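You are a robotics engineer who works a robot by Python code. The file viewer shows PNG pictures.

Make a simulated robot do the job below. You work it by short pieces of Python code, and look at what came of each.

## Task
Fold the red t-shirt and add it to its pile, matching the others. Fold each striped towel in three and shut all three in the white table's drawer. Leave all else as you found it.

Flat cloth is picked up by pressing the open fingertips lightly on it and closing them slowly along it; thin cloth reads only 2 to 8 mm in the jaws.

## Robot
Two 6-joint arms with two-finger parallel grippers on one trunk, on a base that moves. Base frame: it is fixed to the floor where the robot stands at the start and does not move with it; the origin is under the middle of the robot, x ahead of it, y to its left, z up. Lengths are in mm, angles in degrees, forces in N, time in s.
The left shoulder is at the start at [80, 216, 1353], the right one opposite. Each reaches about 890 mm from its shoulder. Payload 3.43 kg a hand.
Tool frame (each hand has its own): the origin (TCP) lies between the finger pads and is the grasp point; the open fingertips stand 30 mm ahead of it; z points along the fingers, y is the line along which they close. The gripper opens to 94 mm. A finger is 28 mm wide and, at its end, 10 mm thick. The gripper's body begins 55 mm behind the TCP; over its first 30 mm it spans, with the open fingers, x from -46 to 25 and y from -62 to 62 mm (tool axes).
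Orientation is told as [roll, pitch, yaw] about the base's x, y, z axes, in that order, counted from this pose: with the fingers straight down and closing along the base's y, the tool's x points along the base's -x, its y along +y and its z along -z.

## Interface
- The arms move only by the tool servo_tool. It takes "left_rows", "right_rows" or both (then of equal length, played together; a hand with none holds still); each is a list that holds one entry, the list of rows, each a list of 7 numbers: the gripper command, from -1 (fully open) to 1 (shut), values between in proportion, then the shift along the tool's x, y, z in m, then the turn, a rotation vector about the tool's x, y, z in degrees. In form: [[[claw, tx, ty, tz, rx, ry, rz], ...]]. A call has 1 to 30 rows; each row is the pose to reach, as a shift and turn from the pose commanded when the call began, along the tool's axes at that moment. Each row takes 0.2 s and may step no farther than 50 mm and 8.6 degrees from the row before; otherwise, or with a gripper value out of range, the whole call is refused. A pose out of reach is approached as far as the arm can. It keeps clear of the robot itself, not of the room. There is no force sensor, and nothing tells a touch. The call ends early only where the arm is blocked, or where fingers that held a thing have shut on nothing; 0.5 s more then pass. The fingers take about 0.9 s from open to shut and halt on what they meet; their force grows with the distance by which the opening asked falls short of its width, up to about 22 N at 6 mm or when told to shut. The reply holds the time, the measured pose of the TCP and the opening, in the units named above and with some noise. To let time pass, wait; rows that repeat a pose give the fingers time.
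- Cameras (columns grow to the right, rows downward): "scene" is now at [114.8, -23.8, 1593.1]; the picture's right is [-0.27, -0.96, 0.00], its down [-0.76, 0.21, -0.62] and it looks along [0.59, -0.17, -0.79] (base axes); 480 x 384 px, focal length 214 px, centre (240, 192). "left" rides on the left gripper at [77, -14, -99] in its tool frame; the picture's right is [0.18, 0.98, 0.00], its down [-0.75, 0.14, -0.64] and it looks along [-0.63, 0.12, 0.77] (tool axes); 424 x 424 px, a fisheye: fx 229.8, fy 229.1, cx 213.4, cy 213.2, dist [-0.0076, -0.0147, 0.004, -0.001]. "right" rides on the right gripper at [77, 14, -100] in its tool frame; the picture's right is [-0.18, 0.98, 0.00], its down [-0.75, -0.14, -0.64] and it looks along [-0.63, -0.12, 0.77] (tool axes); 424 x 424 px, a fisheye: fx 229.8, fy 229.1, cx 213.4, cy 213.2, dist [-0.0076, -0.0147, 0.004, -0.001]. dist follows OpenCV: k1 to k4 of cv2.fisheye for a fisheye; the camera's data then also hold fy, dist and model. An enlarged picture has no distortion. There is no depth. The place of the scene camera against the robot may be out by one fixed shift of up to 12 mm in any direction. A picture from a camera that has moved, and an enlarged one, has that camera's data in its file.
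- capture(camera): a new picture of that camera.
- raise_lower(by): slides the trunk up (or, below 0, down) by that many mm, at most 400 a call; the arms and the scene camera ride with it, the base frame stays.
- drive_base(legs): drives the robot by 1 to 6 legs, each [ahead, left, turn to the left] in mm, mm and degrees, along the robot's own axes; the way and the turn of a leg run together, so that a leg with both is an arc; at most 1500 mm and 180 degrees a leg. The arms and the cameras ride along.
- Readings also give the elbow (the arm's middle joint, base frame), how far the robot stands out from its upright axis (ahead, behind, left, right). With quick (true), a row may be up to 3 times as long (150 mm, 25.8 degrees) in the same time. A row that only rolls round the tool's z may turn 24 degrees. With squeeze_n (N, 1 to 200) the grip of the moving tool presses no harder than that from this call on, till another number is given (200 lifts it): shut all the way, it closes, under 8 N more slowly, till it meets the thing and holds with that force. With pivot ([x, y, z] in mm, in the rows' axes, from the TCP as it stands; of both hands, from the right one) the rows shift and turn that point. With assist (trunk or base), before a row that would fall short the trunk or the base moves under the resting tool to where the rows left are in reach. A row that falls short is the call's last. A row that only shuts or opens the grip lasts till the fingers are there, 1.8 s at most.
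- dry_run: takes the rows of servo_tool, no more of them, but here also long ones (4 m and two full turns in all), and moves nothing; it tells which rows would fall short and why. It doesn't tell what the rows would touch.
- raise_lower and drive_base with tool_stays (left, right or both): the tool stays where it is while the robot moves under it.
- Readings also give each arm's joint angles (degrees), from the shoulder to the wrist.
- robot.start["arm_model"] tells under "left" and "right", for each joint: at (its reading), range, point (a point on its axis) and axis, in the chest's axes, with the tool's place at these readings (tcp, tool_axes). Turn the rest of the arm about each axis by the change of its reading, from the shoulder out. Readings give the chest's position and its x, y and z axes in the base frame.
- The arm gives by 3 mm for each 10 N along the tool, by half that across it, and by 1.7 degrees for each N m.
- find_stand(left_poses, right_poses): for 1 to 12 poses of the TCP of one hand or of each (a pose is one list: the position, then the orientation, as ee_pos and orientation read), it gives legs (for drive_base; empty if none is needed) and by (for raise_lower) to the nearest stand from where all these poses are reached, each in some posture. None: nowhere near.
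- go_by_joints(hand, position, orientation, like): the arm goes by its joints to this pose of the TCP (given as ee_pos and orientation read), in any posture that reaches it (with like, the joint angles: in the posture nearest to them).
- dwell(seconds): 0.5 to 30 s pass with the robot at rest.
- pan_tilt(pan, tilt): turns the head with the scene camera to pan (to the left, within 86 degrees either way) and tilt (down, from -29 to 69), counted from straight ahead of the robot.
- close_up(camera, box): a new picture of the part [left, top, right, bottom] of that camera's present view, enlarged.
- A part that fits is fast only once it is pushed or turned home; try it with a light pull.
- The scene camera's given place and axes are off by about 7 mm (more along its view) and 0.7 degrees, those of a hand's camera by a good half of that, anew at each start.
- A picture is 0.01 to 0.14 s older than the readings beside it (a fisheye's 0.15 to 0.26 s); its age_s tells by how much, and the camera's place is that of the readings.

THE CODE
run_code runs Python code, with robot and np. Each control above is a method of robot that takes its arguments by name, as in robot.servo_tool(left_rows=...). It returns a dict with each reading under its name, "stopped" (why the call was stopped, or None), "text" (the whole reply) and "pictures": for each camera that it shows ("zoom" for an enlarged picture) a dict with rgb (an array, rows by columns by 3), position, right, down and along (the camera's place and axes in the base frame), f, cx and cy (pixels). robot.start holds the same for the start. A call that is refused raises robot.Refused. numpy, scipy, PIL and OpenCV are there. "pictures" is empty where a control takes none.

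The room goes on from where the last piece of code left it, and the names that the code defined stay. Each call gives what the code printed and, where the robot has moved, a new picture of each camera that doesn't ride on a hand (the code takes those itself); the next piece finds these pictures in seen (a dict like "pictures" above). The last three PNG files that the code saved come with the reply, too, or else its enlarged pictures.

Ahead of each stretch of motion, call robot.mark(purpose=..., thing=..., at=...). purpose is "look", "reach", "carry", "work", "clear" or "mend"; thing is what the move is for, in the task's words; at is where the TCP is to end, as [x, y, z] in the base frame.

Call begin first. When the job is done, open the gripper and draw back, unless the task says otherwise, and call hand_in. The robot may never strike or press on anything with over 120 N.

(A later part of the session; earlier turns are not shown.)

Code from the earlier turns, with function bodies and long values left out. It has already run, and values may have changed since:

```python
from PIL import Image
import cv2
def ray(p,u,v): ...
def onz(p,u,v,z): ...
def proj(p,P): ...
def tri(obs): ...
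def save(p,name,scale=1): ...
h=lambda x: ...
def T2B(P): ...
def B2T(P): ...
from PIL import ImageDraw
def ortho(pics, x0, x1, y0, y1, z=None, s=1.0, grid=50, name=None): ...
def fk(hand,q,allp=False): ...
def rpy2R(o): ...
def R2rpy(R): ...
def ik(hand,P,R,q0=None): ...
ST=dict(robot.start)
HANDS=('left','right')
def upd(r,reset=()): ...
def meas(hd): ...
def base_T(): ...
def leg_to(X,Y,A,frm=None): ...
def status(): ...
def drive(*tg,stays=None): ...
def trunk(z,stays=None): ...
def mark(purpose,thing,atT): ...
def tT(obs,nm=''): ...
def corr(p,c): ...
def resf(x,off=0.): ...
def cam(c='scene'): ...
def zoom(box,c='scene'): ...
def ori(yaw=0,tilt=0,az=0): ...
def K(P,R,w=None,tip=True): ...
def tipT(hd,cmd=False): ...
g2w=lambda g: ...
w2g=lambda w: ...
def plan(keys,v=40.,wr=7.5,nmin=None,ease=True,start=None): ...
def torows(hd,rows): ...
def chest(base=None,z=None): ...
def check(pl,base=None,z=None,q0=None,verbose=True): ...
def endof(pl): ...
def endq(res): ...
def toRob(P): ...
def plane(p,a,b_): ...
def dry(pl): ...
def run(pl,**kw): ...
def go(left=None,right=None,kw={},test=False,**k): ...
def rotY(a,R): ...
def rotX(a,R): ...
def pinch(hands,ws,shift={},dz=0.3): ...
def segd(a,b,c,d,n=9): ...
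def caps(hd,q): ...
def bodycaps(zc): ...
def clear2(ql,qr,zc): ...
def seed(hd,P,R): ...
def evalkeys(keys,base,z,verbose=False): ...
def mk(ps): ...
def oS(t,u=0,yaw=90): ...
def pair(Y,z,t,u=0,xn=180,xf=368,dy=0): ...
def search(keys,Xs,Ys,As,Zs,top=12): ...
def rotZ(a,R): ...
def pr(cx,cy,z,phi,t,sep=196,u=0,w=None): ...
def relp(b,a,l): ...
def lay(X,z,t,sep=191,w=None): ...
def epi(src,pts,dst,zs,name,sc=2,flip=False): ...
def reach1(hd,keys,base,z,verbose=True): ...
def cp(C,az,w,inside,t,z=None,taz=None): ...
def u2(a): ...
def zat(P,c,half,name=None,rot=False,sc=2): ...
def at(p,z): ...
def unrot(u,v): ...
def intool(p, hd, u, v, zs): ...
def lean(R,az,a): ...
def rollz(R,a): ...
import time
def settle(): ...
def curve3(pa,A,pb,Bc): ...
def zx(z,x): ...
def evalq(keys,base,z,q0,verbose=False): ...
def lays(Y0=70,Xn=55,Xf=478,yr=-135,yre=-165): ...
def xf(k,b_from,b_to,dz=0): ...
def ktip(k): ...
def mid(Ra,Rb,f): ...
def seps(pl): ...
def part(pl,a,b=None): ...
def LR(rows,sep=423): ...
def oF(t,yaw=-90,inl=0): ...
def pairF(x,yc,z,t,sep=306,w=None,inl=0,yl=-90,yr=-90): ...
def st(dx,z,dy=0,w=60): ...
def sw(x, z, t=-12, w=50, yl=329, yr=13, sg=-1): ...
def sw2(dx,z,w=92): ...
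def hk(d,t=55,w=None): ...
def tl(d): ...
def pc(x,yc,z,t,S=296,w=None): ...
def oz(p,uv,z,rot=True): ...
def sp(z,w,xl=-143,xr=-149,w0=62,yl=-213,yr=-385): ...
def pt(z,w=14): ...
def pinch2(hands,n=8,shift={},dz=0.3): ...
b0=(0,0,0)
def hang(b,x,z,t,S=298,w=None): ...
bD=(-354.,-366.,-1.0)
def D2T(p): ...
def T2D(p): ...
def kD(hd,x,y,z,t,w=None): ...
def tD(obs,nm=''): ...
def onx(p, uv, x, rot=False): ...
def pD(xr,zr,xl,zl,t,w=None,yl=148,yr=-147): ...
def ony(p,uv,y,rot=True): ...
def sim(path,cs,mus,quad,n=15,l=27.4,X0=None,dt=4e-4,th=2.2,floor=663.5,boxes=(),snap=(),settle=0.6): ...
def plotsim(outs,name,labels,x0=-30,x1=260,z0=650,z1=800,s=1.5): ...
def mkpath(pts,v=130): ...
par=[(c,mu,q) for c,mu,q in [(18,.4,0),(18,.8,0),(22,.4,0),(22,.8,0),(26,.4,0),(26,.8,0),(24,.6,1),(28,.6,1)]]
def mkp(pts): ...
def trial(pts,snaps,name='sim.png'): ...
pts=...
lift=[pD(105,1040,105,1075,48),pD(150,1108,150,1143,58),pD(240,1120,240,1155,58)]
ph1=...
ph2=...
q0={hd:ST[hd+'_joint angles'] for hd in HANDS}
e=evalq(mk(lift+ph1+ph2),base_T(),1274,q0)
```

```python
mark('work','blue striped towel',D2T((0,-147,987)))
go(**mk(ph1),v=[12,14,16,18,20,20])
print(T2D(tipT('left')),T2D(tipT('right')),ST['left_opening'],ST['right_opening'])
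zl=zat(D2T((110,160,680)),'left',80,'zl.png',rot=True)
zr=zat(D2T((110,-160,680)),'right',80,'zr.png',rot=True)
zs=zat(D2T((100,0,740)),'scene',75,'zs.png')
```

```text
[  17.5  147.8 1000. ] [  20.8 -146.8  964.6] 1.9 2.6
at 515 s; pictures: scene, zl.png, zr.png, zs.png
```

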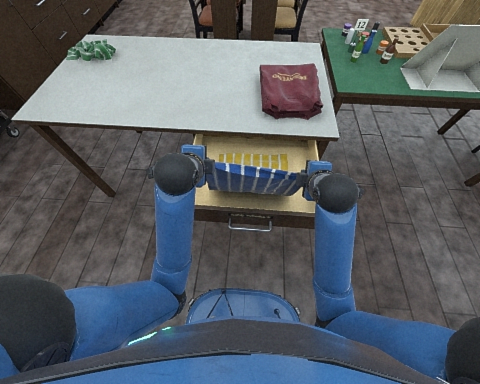

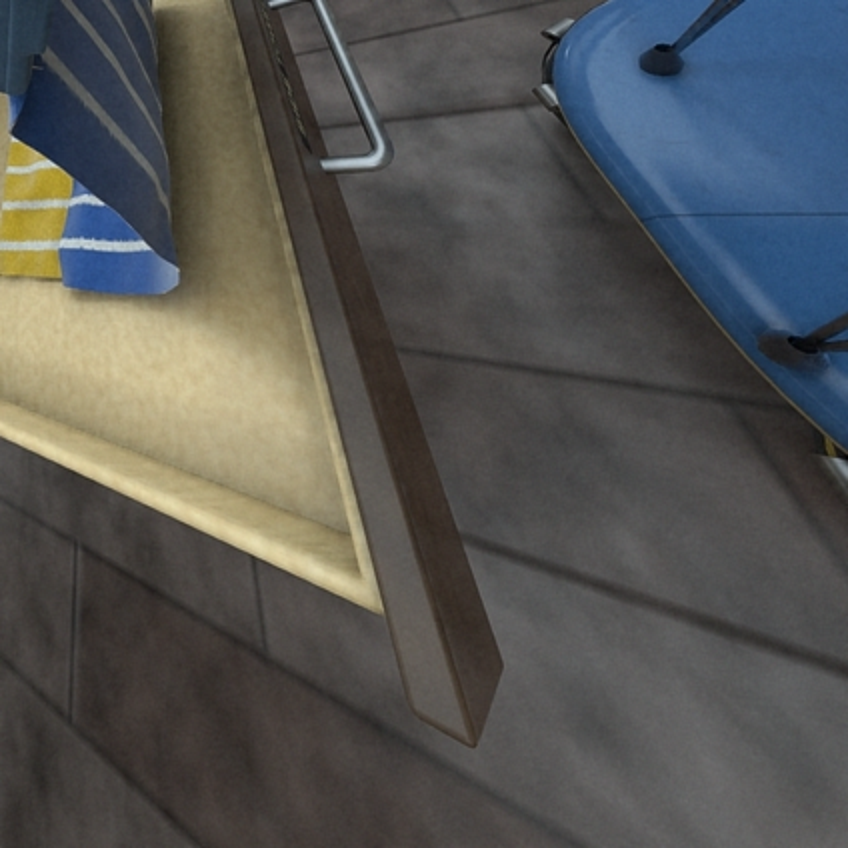

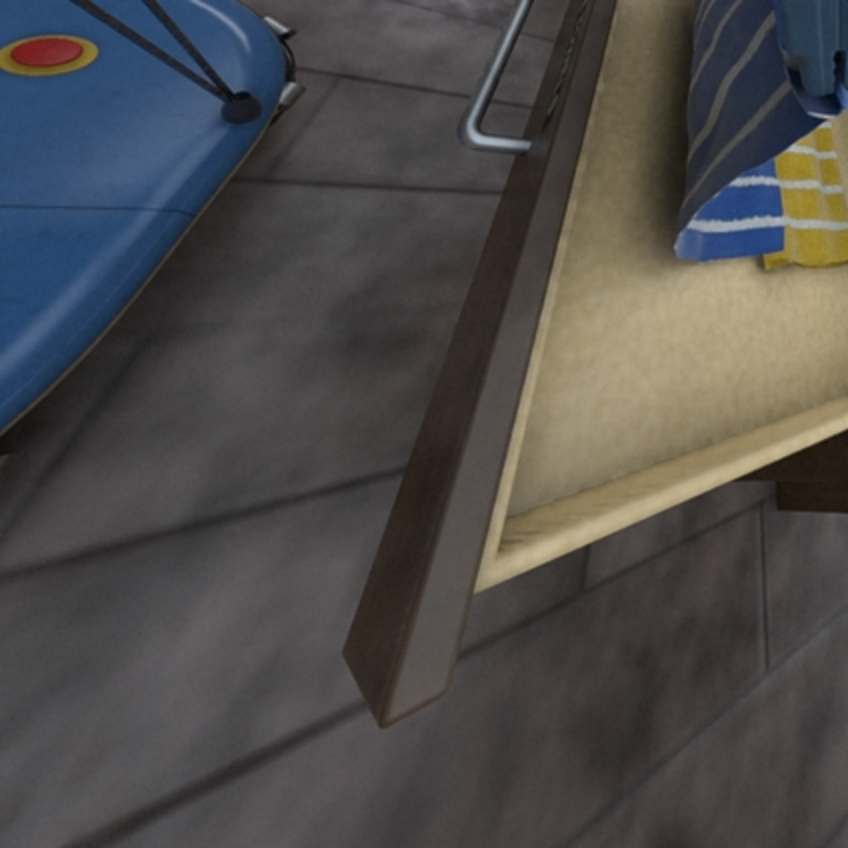

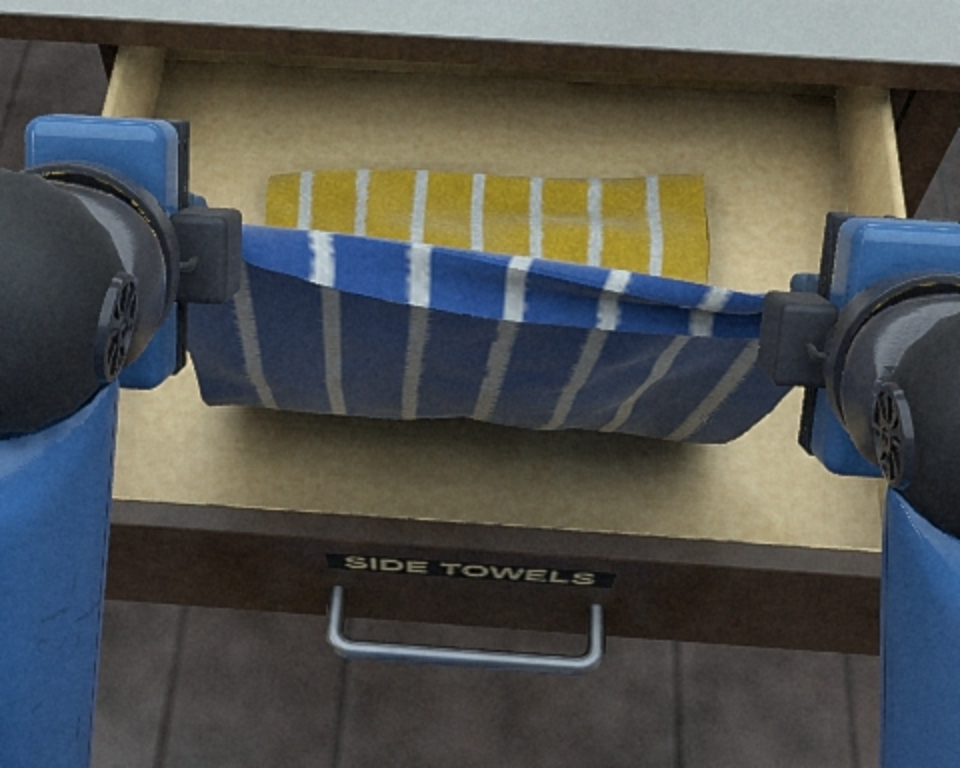

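```python
zl=zat(D2T((170,160,675)),'left',36,'zl.png',rot=True)
zr=zat(D2T((170,-160,675)),'right',36,'zr.png',rot=True)
def orthoD(pics,x0,x1,y0,y1,z,s,name,grid=25):
    W=int((y1-y0)*s);H=int((x1-x0)*s)
    yy,xx=np.meshgrid(y1-(np.arange(W)+.5)/s,x1-(np.arange(H)+.5)/s);a=np.radians(bD[2])
    P=T2B(np.stack([bD[0]+np.cos(a)*xx.ravel()-np.sin(a)*yy.ravel(),bD[1]+np.sin(a)*xx.ravel()+np.cos(a)*yy.ravel(),np.full(xx.size,z)],1))
    out=np.zeros((H,W,3),np.uint8)
    for p in pics:
        uv=proj(p,P).reshape(H,W,2).astype(np.float32);im=cv2.remap(p['rgb'],uv[...,0],uv[...,1],cv2.INTER_CUBIC)
        m=(uv[...,0]>=1)&(uv[...,0]<p['rgb'].shape[1]-2)&(uv[...,1]>=1)&(uv[...,1]<p['rgb'].shape[0]-2);out[m]=im[m]
    im=Image.fromarray(out);d=ImageDraw.Draw(im,'RGBA')
    for x in np.arange(np.ceil(x0/grid)*grid,x1+1,grid):
        v=(x1-x)*s;d.line([(0,v),(W,v)],fill=(0,255,255,80));d.text((2,v-11),str(int(x)),fill=(255,0,0,255))
    for y in np.arange(np.ceil(y0/50)*50,y1+1,50):
        u=(y1-y)*s;d.line([(u,0),(u,H)],fill=(0,255,255,80));d.text((u+2,2),str(int(y)),fill=(255,0,0,255))
    im.save(name)
orthoD([zl,zr],0,330,-230,230,670,2,'o.png')
```

```text
at 515 s; pictures: zl.png, zr.png, o.png
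```

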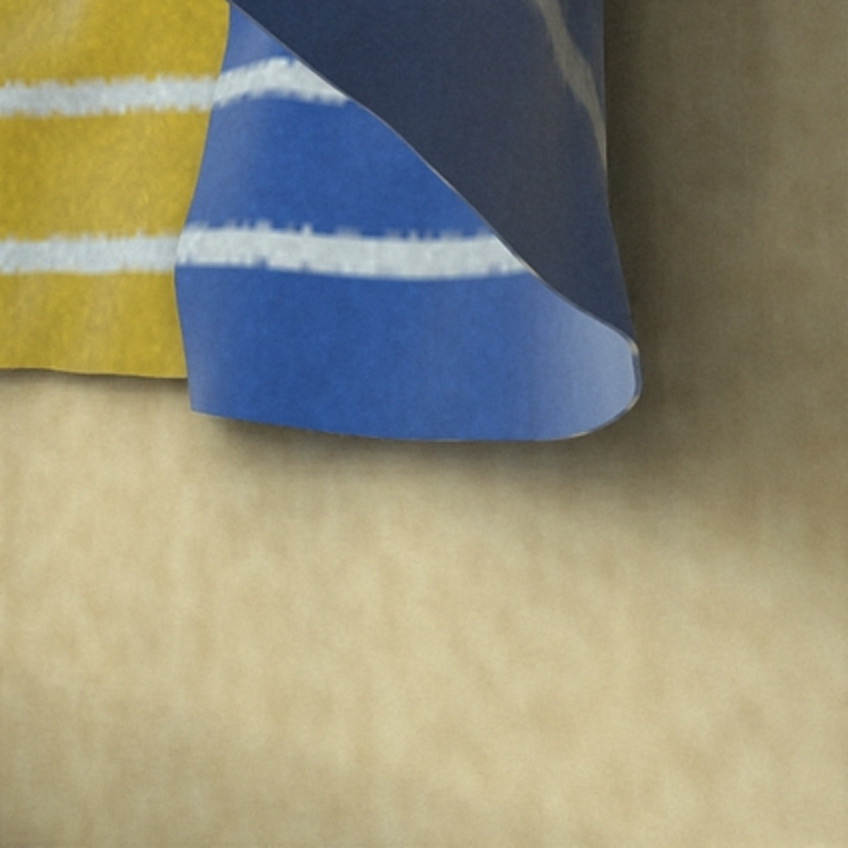

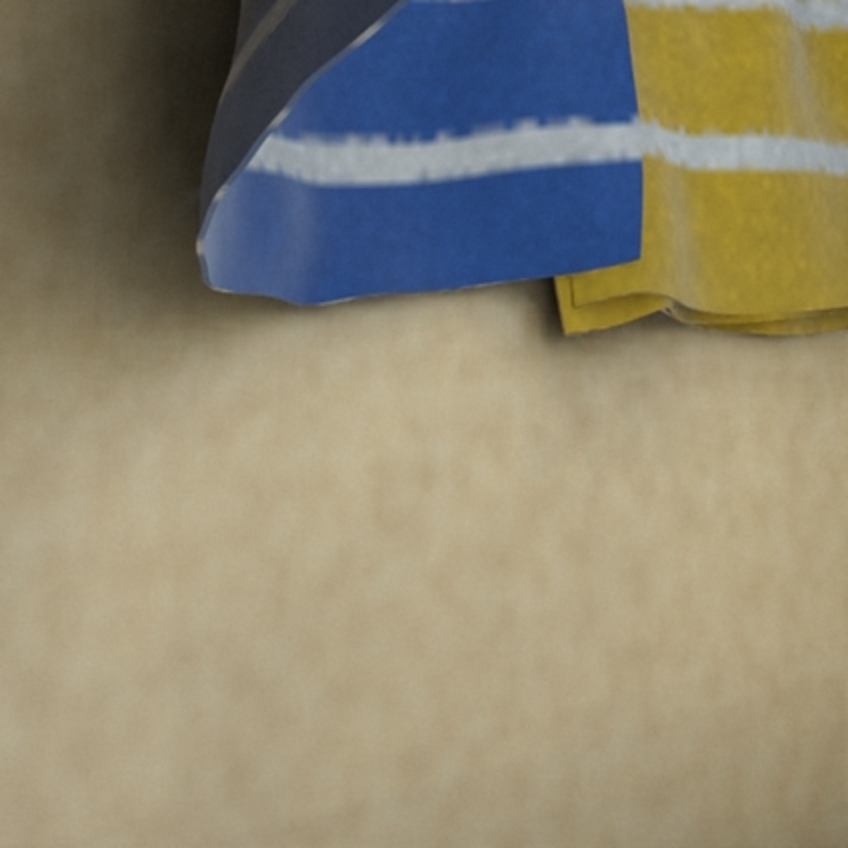

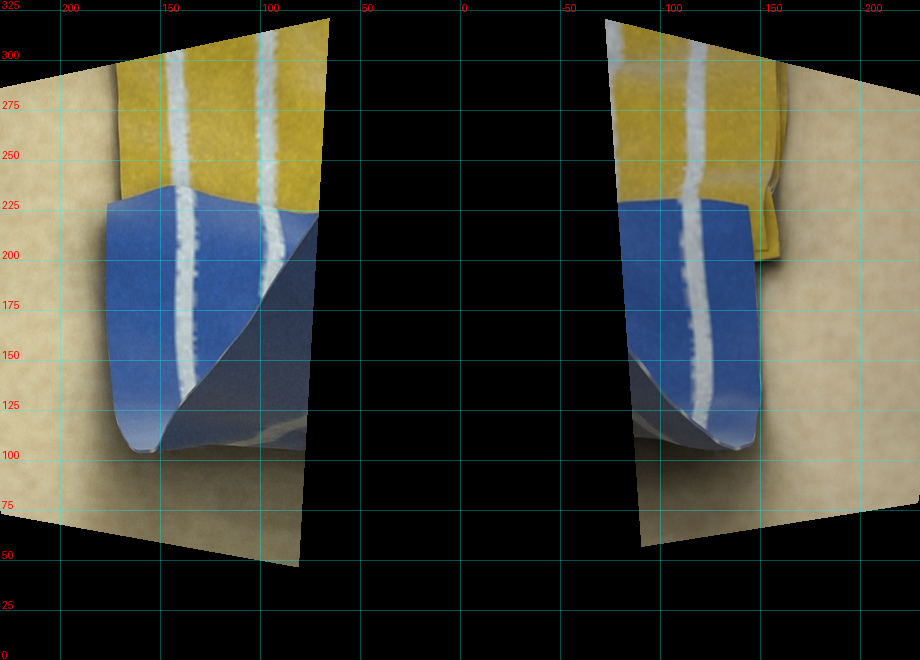

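```python
mark('work','blue striped towel',D2T((-15,-147,1000)))
go(**mk([pD(7,979,5,1014,46)]),v=8)
zl=zat(D2T((150,160,675)),'left',40,'zl.png',rot=True)
zr=zat(D2T((150,-160,675)),'right',40,'zr.png',rot=True)
orthoD([zl,zr],0,330,-230,230,668,2,'o.png')
print(ST['left_opening'],ST['right_opening'])
```

```text
left hand would fall short: row 3, 4 (row 3: joint 3 at its end (1 is at the shoulder); short by 5.0 mm and 0.0 degrees; the last pose is in reach with the trunk moved by 50.0 mm; with assist the robot looks for a place from which the rows are in reach)
left 4 rows, max err 5.9 bad [2, 3] qmin [ -17.2    4.1  145.2  -13.1 -107.3  -81.9] qmax [ -15.8    4.6  147.   -11.3 -106.   -81.8] maxstep 1
right 4 rows, max err 0.0 bad [] qmin [-15.9  -2.4 142.5 -11.6 -98.1 -80.5] qmax [-14.9  -1.2 145.5 -10.6 -97.8 -80.3] maxstep 1
Traceback (most recent call last):
  File "code226", line 2, in <module>
    go(**mk([pD(7,979,5,1014,46)]),v=8)
    ~~^^^^^^^^^^^^^^^^^^^^^^^^^^^^^^^^^
  File "code22", line 26, in go
    raise Exception('not run')
Exception: not run
at 515 s; pictures: scene
```

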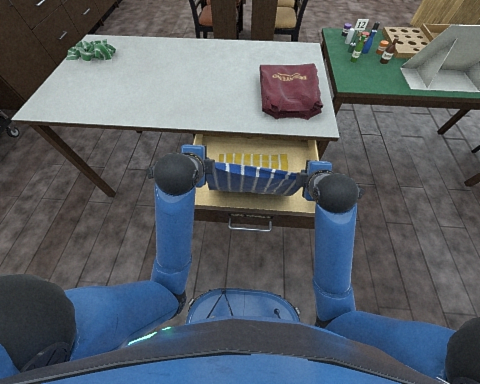

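```python
mark('work','blue striped towel',D2T((0,-147,1010)))
trunk(ST['chest position'][2]+23)
zl=zat(D2T((150,160,675)),'left',40,'zl.png',rot=True)
zr=zat(D2T((150,-160,675)),'right',40,'zr.png',rot=True)
orthoD([zl,zr],0,330,-230,230,668,2,'o.png')
print(T2D(tipT('left')),T2D(tipT('right')),ST['left_opening'],ST['right_opening'])
```

```text
[  17.8  147.8 1022.4] [  21.1 -146.6  986.9] 1.9 2.6
at 517 s; pictures: scene, zl.png, zr.png, o.png
```

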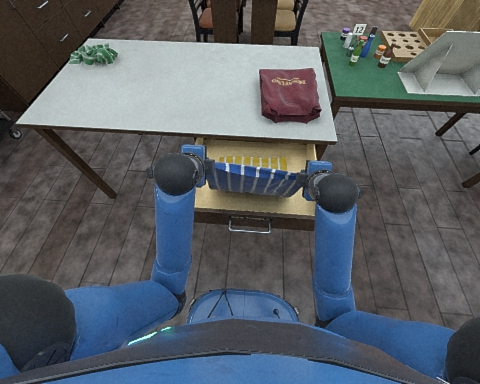

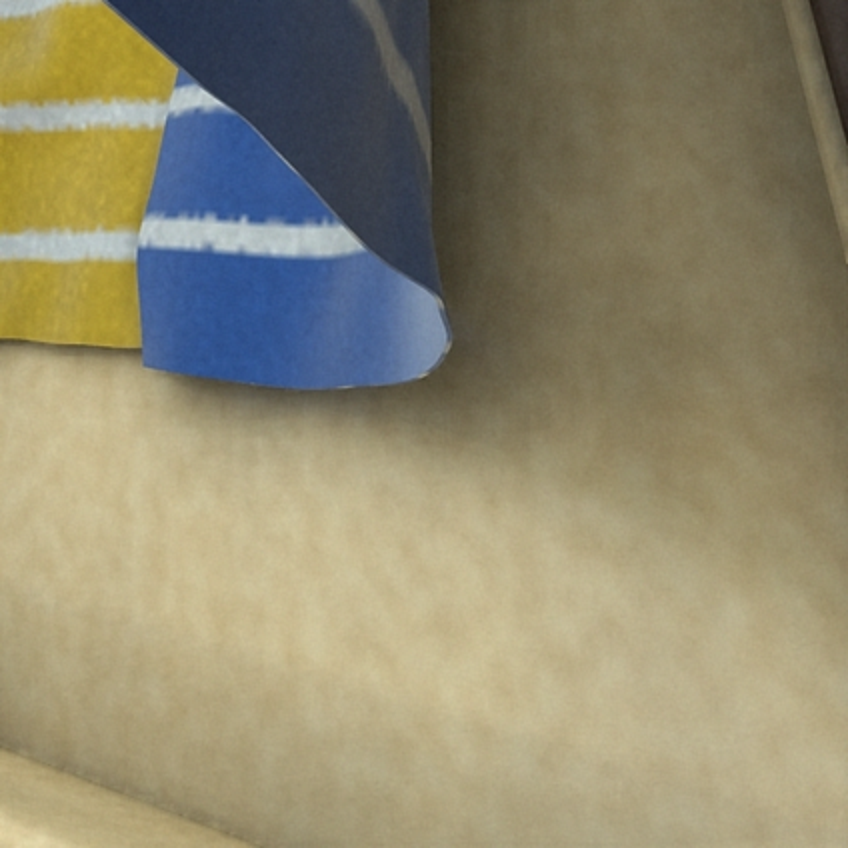

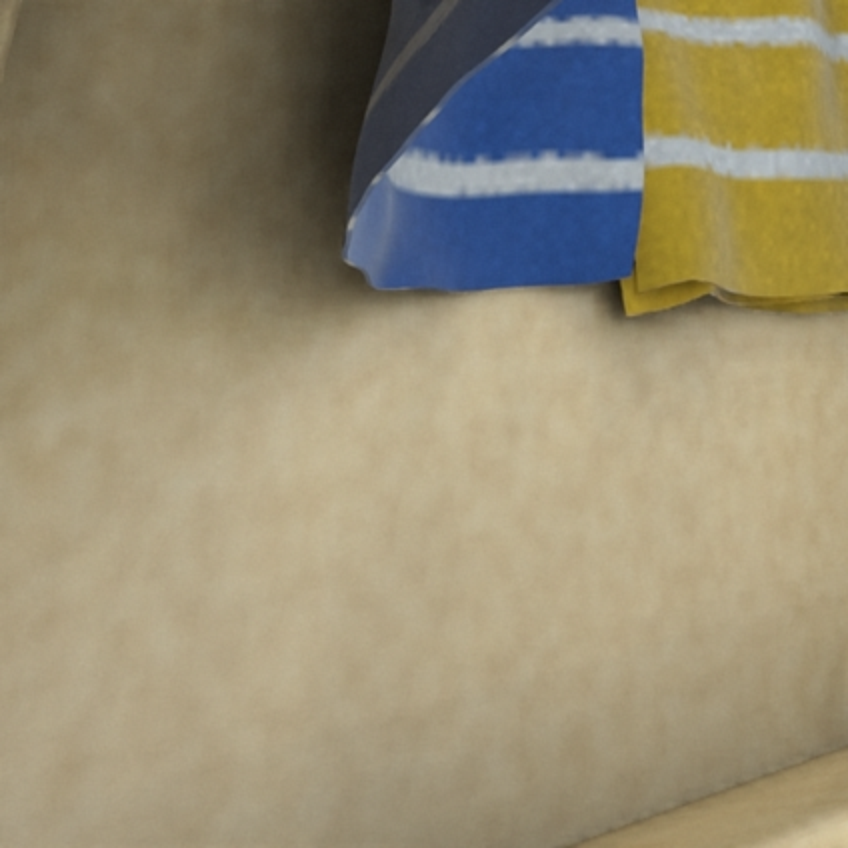

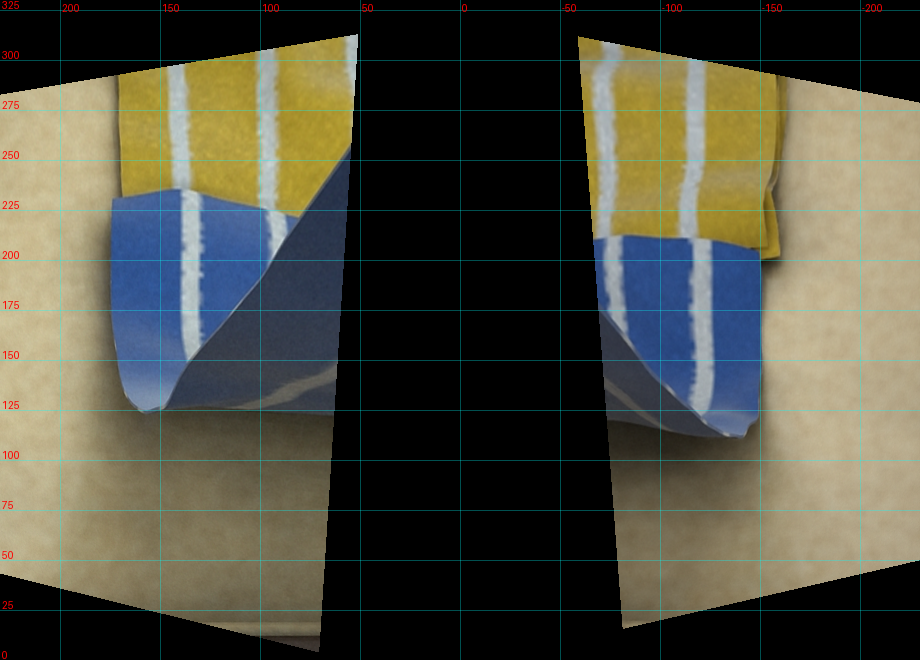

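```python
mark('work','blue striped towel',D2T((0,147,1068)))
go(**mk([pD(21,994,21,1046,44)]),v=9)
zl=zat(D2T((150,160,675)),'left',40,'zl.png',rot=True)
zr=zat(D2T((150,-160,675)),'right',40,'zr.png',rot=True)
orthoD([zl,zr],0,330,-230,230,668,2,'o.png')
print(T2D(tipT('left')),T2D(tipT('right')),ST['left_opening'],ST['right_opening'])
```

```text
[  20.8  147.9 1046.3] [  21.  -146.7  994.7] 1.9 2.6
at 519 s; pictures: scene, zl.png, zr.png, o.png
```

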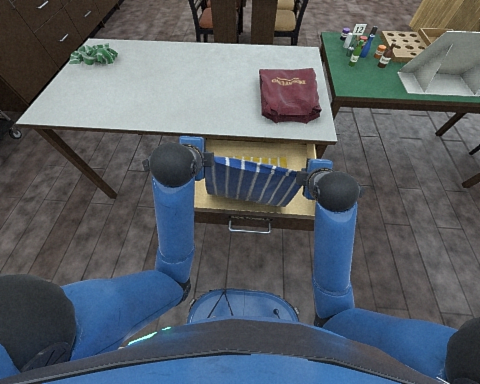

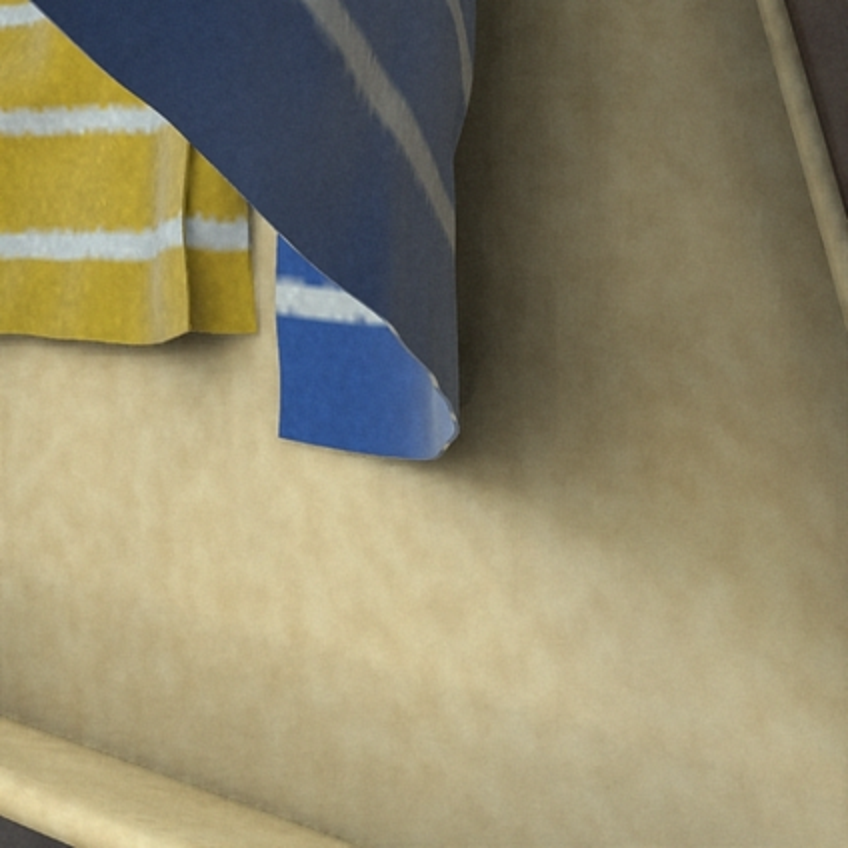

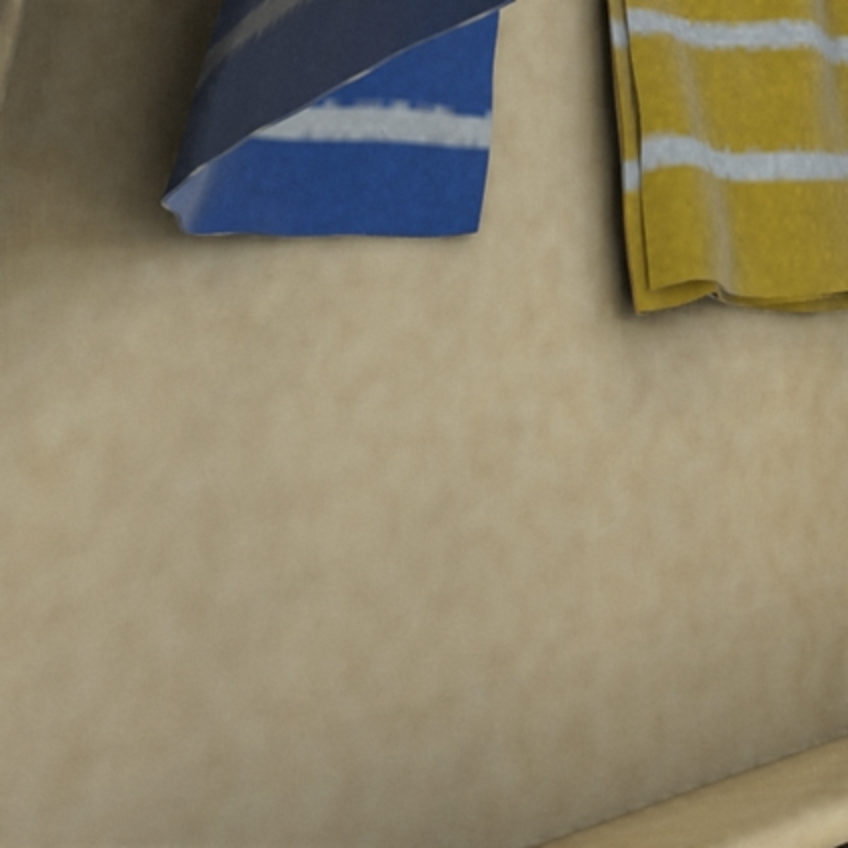

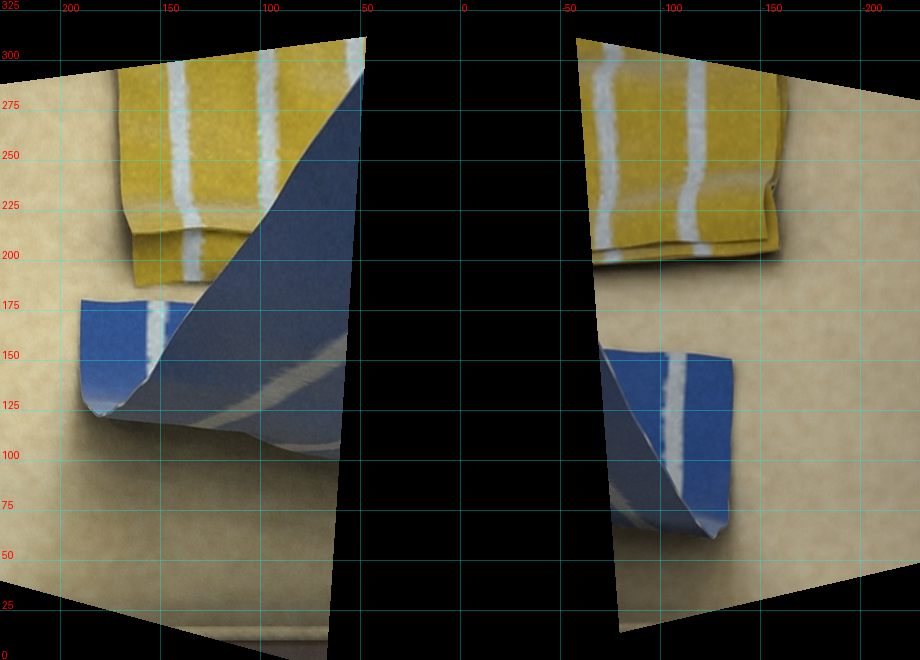

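```python
par=[(c,mu,q) for c,mu,q in [(18,.4,0),(18,.6,0),(22,.4,0),(22,.6,0),(26,.4,0),(26,.6,0),(24,.5,1),(28,.5,1)]]
def chain0(xe,xh,zh,n=15,l=27.4):
    from scipy.optimize import fsolve
    def f(v):
        ell,a=v;L=n*l-ell;return [np.hypot(L,a)-a-(zh-664.6),xe-ell-a*np.arcsinh(L/a)-xh]
    ell,a=fsolve(f,[60,20]);s=np.arange(n+1)*l;u=np.maximum(s-ell,0)
    return np.stack([xe-np.minimum(s,ell)-a*np.arcsinh(u/a),664.6+np.hypot(u,a)-a],1)
def trial2(pts,xe,off,snaps,name='sim.png',**kw):
    pts=[(p[0]-off,*p[1:]) for p in pts];P=mkp(pts)
    o=sim(P,*zip(*par),X0=chain0(xe-off,*pts[0][:2]),snap=[P[i,0] for i in snaps],**kw)
    plotsim(o,name,[str(p) for p in par],x1=280,z1=770)
    print('edge',np.round(o[-1][:,0,0]+off),'fold1',np.round(o[-1][:,:12,0].min(1)+off),o[-1][:,:12,0].argmin(1),'fold2',np.round(o[-1][:,7:15,0].max(1)+off),7+o[-1][:,7:15,0].argmax(1),'top',np.round(o[-1][:,:14,1].max(1)))
pts=[(32,995,44,0),(24,965,42,90),(30,930,36,90),(80,885,25,100),(145,825,12,110),(182,786,3,100),(174,750,0,90),(134,715,-8,90),(92,680,-15,80)]
trial2(pts,166,13,[2,3,5,6],'sim.png',ystep=(200,14))
trial2(pts,166,-13,[2,3,5,6],'sim2.png',ystep=(200,14))
```

```text
edge [178. 178. 178. 178. 178. 178. 178. 178.] fold1 [14. 14. 14. 14. 14. 14. 14. 14.] [6 6 6 6 6 6 6 6] fold2 [172. 172. 171. 172. 170. 170. 172. 173.] [12 12 12 12 12 12 12 12] top [679. 679. 679. 679. 682. 681. 682. 682.]
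edge [172. 172. 171. 171. 171. 171. 172. 172.] fold1 [7. 7. 6. 6. 6. 6. 7. 7.] [6 6 6 6 6 6 6 6] fold2 [172. 172. 170. 170. 168. 168. 172. 172.] [12 12 12 12 12 12 12 12] top [669. 669. 674. 674. 677. 677. 669. 669.]
at 519 s; pictures: sim.png, sim2.png
```

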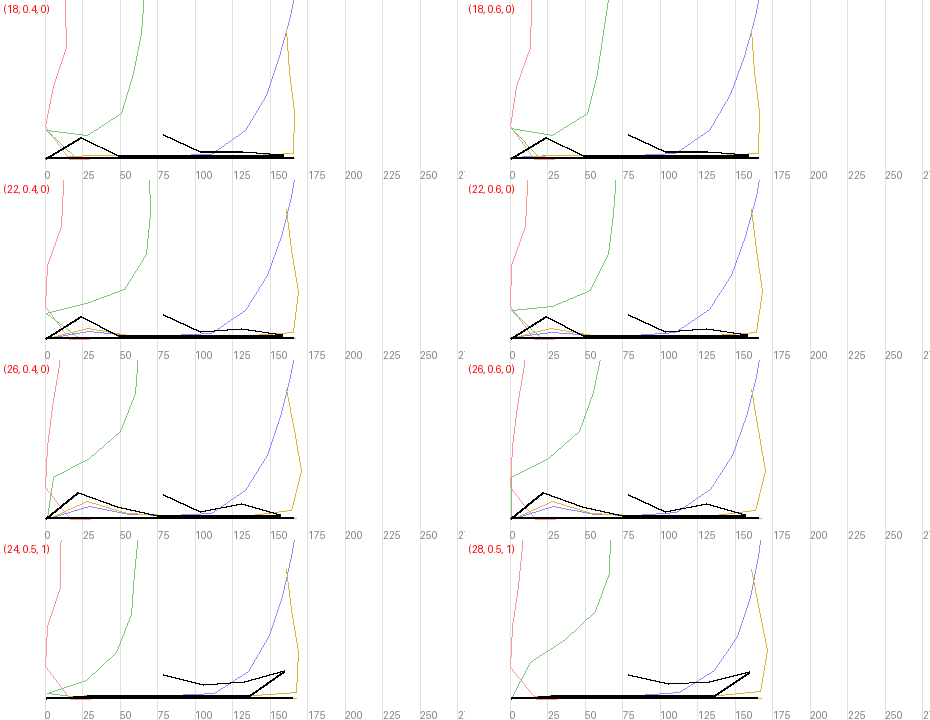

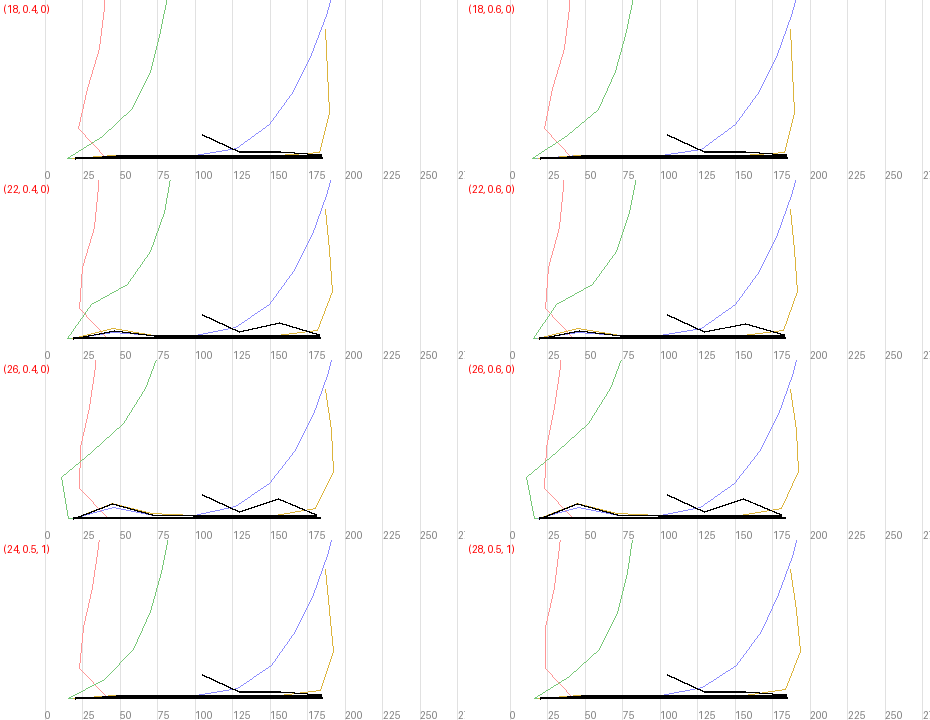

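```python
def pE(xr,zr,xl,zl,t,w=None,ang=-3.5,yc=27,xc=166,hs=147):
    a=np.radians(ang);out=[]
    for hd,x,y,z in (('left',xl,hs,zl),('right',xr,-hs,zr)):
        p=(xc+np.cos(a)*(x-xc)-np.sin(a)*y,yc+np.sin(a)*(x-xc)+np.cos(a)*y,z)
        R=ori(0);bb=D2T(p);out.append(xf(K((0,0,z),oF(t,-90 if hd=='left' else 90),w),b0,(bb[0],bb[1],bD[2]+ang)))
    return tuple(out)
ph2=[pE(24,965,20,1003,42,yc=15),pE(30,930,28,965,36,yc=24),pE(82,885,84,920,25),pE(147,825,152,859,13),pE(184,787,189,821,4)]
e=evalq(mk(ph2),base_T(),ST['chest position'][2],{hd:ST[hd+'_joint angles'] for hd in HANDS},True)
mark('work','blue striped towel',D2T((173,-120,817)))
go(**mk(ph2),v=[18,18,20,22,20])
print(T2D(tipT('left')),T2D(tipT('right')),ST['left_opening'],ST['right_opening'])
zl=zat(D2T((90,185,675)),'left',95,'zl.png',rot=True)
zr=zat(D2T((90,-140,675)),'right',95,'zr.png',rot=True)
zs=zat(D2T((100,20,720)),'scene',65,'zs.png')
```

```text
0 err 0.0 arms 192 body 53 margin 5 [  -7.2    3.7  141.5   -2.6 -103.3  -87.8] [-22.   -0.8 137.5 -16.8 -97.2 -72.8]
1 err 0.0 arms 192 body 56 margin 12 [  -5.1    4.2  135.2   -1.1 -103.4  -88.8] [-21.5   0.8 131.2 -14.5 -98.4 -71.6]
2 err 0.0 arms 192 body 93 margin 10 [  -4.3   14.5  115.9   -0.4 -105.4  -89.3] [ -16.3   11.   113.6   -8.3 -100.8  -73.6]
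3 err 0.0 arms 192 body 158 margin 14 [  -4.1   27.8   86.1   -0.2 -100.8  -89.4] [-11.9  24.3  85.4  -3.4 -97.1 -75.5]
4 err 0.0 arms 192 body 219 margin 20 [ -4.   39.9  59.   -0.  -94.9 -89.4] [-10.   36.6  58.9  -0.9 -91.6 -76.7]
[197.8 173.7 821.7] [ 174.6 -121.5  787.1] 1.8 2.6
at 524 s; pictures: scene, zl.png, zr.png, zs.png
```

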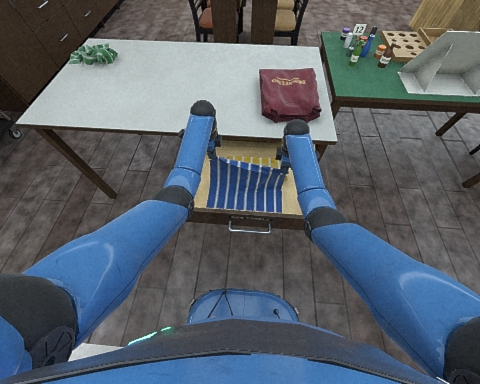

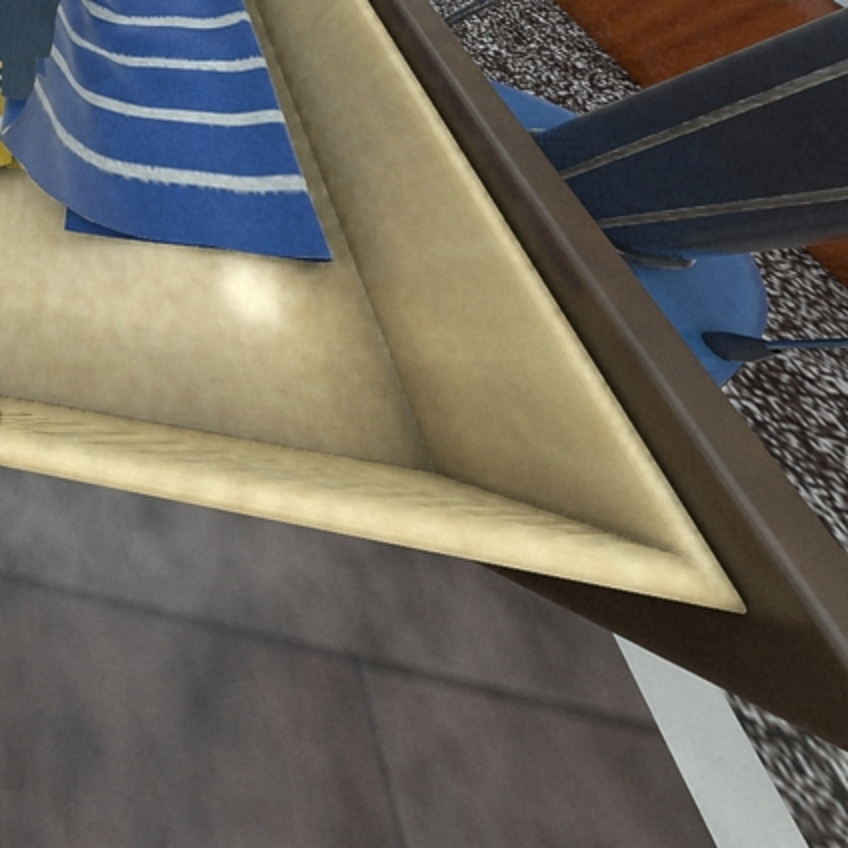

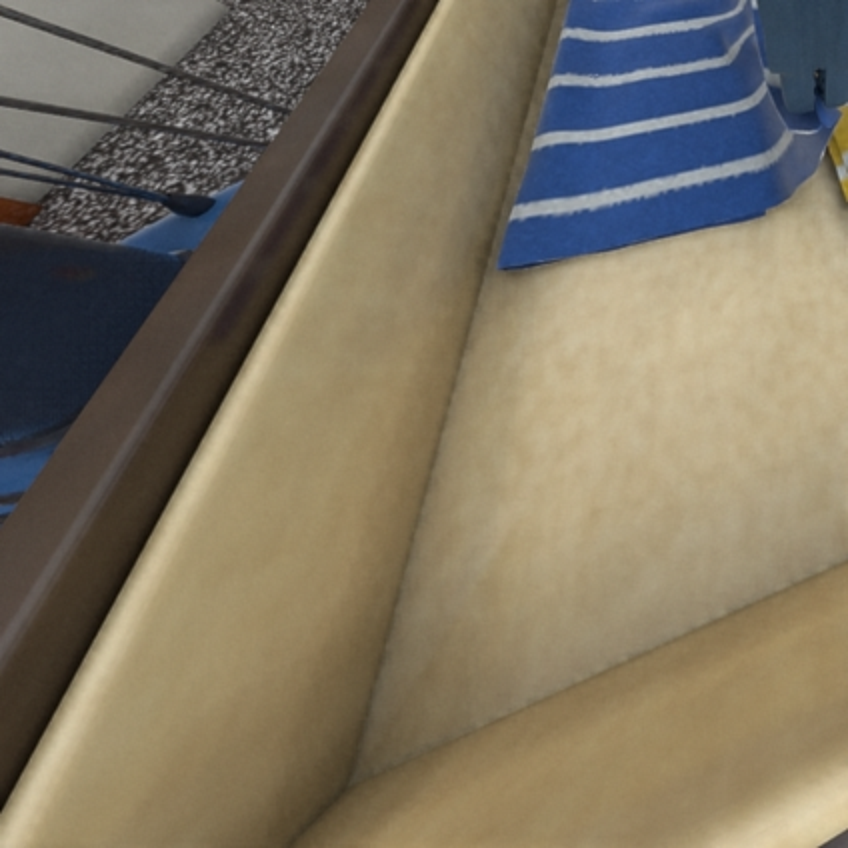

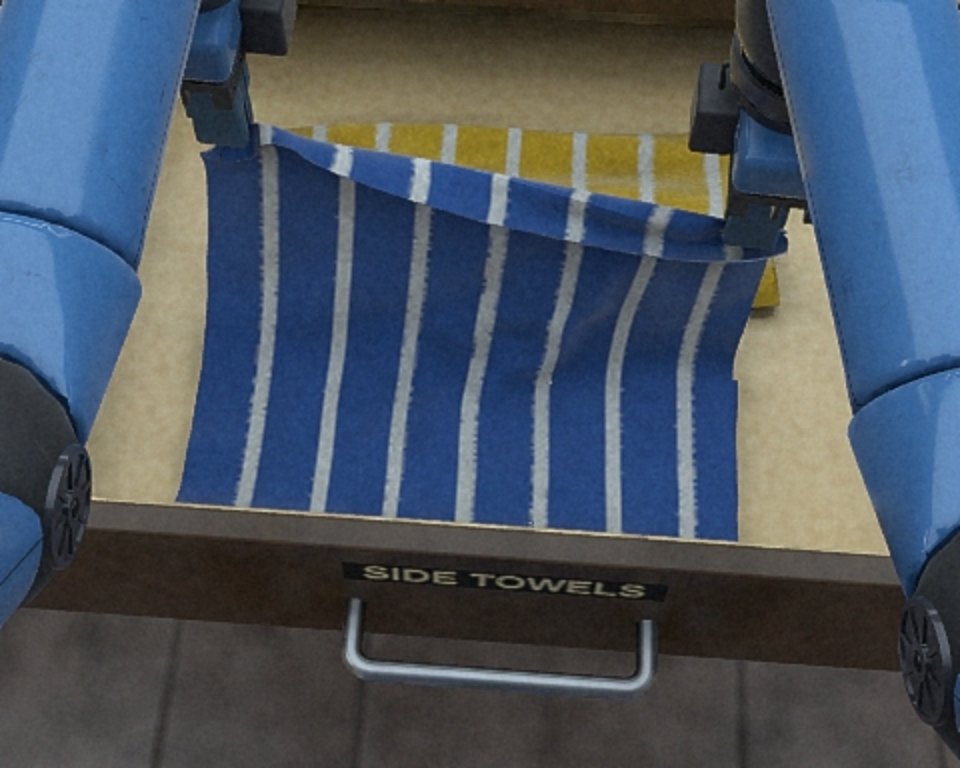

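```python
print('L fold',T2D(oz(zl,(331,261),666)),'edge',T2D(oz(zl,(65,229),665)),'fold mid',T2D(oz(zl,(245,10),666)),'wall',T2D(oz(zl,(355,265),663.5)))
print('R fold',T2D(oz(zr,(499,268),666)),'edge',T2D(oz(zr,(766,215),665)),'fold mid',T2D(oz(zr,(570,2),666)),'wall',T2D(oz(zr,(487,270),663.5)))
print([ony(zl,uv,185).round() for uv in [(200,245),(110,228),(65,207),(30,175),(5,137)]])
print([ony(zr,uv,-135).round() for uv in [(700,228),(770,210),(800,188),(822,163),(838,125)]])
zl2=zat(tipT('left')+[0,0,-10],'left',45,'zl.png',rot=True)
zs2=zat(tipT('left')+[0,-20,-10],'scene',16,'zs.png')
```

```text
L fold [ 12.6 196.7 666. ] edge [163.7 197.1 665. ] fold mid [ 10.7  10.7 666. ] wall [ -1.2 196.8 663.5]
R fold [   7.4 -128.4  666. ] edge [ 150.6 -133.5  665. ] fold mid [ 12.1  73.3 666. ] wall [   0.3 -127.3  663.5]
[array([ 63., 185., 605.]), array([130., 185., 624.]), array([164., 185., 667.]), array([186., 185., 725.]), array([197., 185., 776.])]
[array([ 113., -135.,  676.]), array([ 153., -135.,  679.]), array([ 170., -135.,  706.]), array([ 179., -135.,  736.]), array([ 183., -135.,  775.])]
at 524 s; pictures: zl.png, zs.png
```

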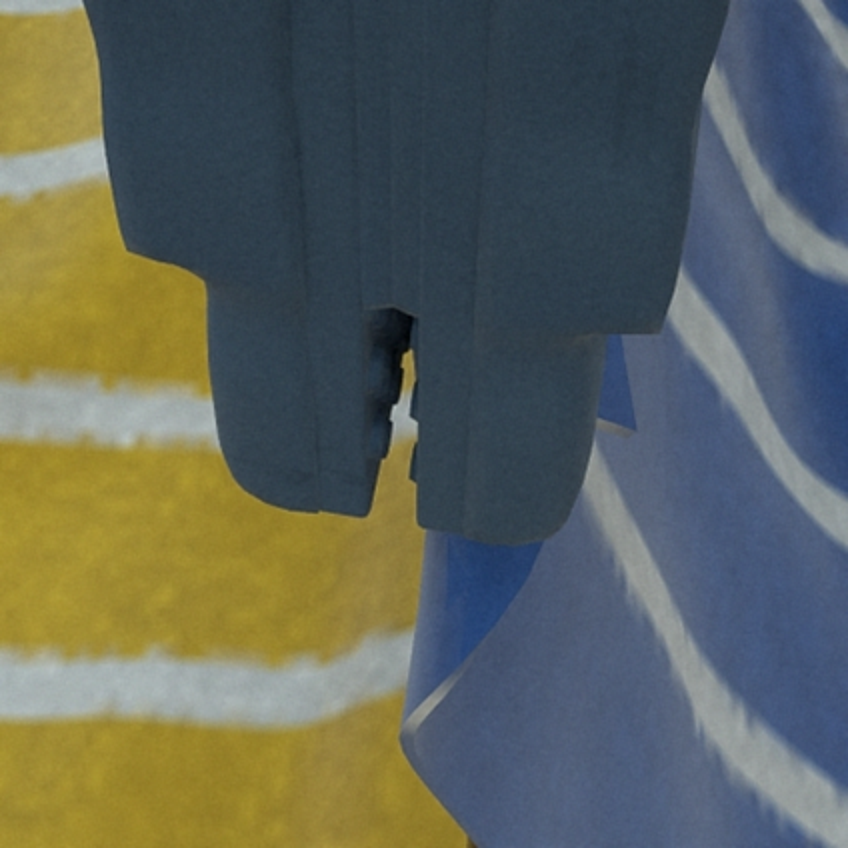

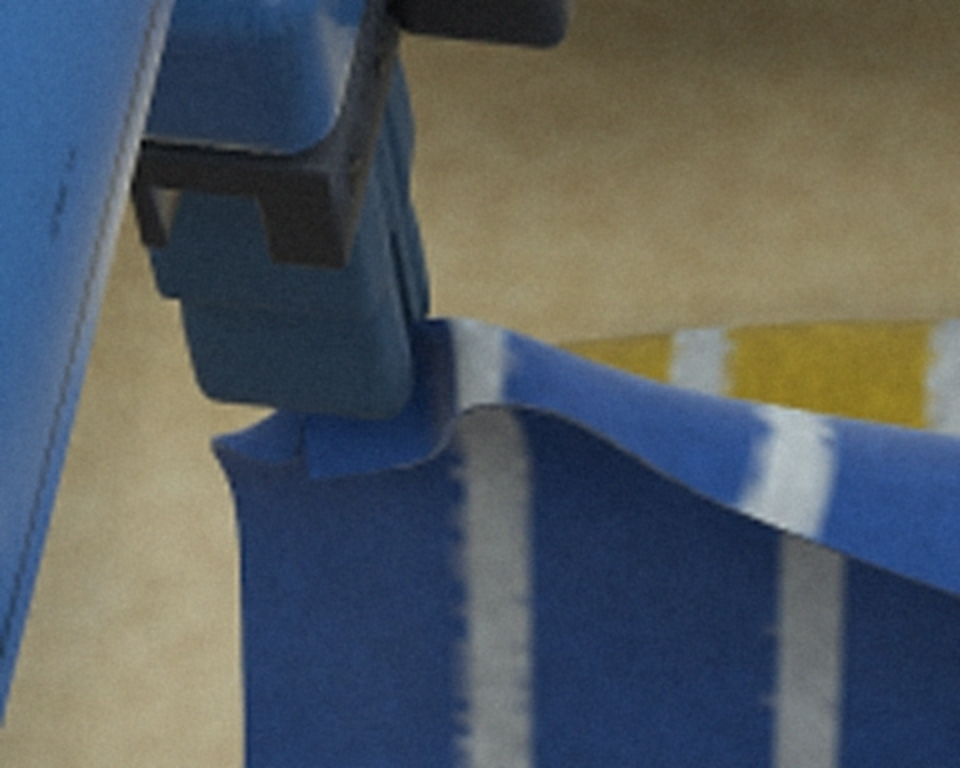

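```python
kw=dict(ang=-1.2,yc=32)
ph3=[pE(176,752,178,790,0,**kw),pE(136,716,122,748,-7,**kw),pE(92,684,58,686,-14,**kw)]
e=evalq(mk(ph3),base_T(),ST['chest position'][2],{hd:ST[hd+'_joint angles'] for hd in HANDS},True)
mark('work','blue striped towel',D2T((96,-113,713)))
go(**mk(ph3),v=[16,18,16])
print(T2D(tipT('left')),T2D(tipT('right')),ST['left_opening'],ST['right_opening'])
zl=zat(D2T((100,185,675)),'left',150,'zl.png',rot=True)
zr=zat(D2T((110,-130,675)),'right',150,'zr.png',rot=True)
zs=zat(D2T((100,30,690)),'scene',55,'zs.png')
```

```text
0 err 0.0 arms 193 body 219 margin 15 [ -3.5  39.8  53.8  -0.  -93.6 -87.6] [-10.2  41.2  44.4   0.  -85.5 -78.8]
1 err 0.0 arms 192 body 192 margin 12 [ -3.6  34.3  55.7   0.3 -97.  -87.5] [-10.4  40.7  38.2   1.4 -85.8 -78.7]
2 err 0.0 arms 190 body 165 margin 8 [ -3.7  29.   52.4   0.6 -95.4 -87.3] [-10.7  40.3  31.9   2.8 -85.9 -78.8]
[ 60.4 182.4 686.3] [  88.3 -114.4  684.3] 1.8 2.6
at 527 s; pictures: scene, zl.png, zr.png, zs.png
```

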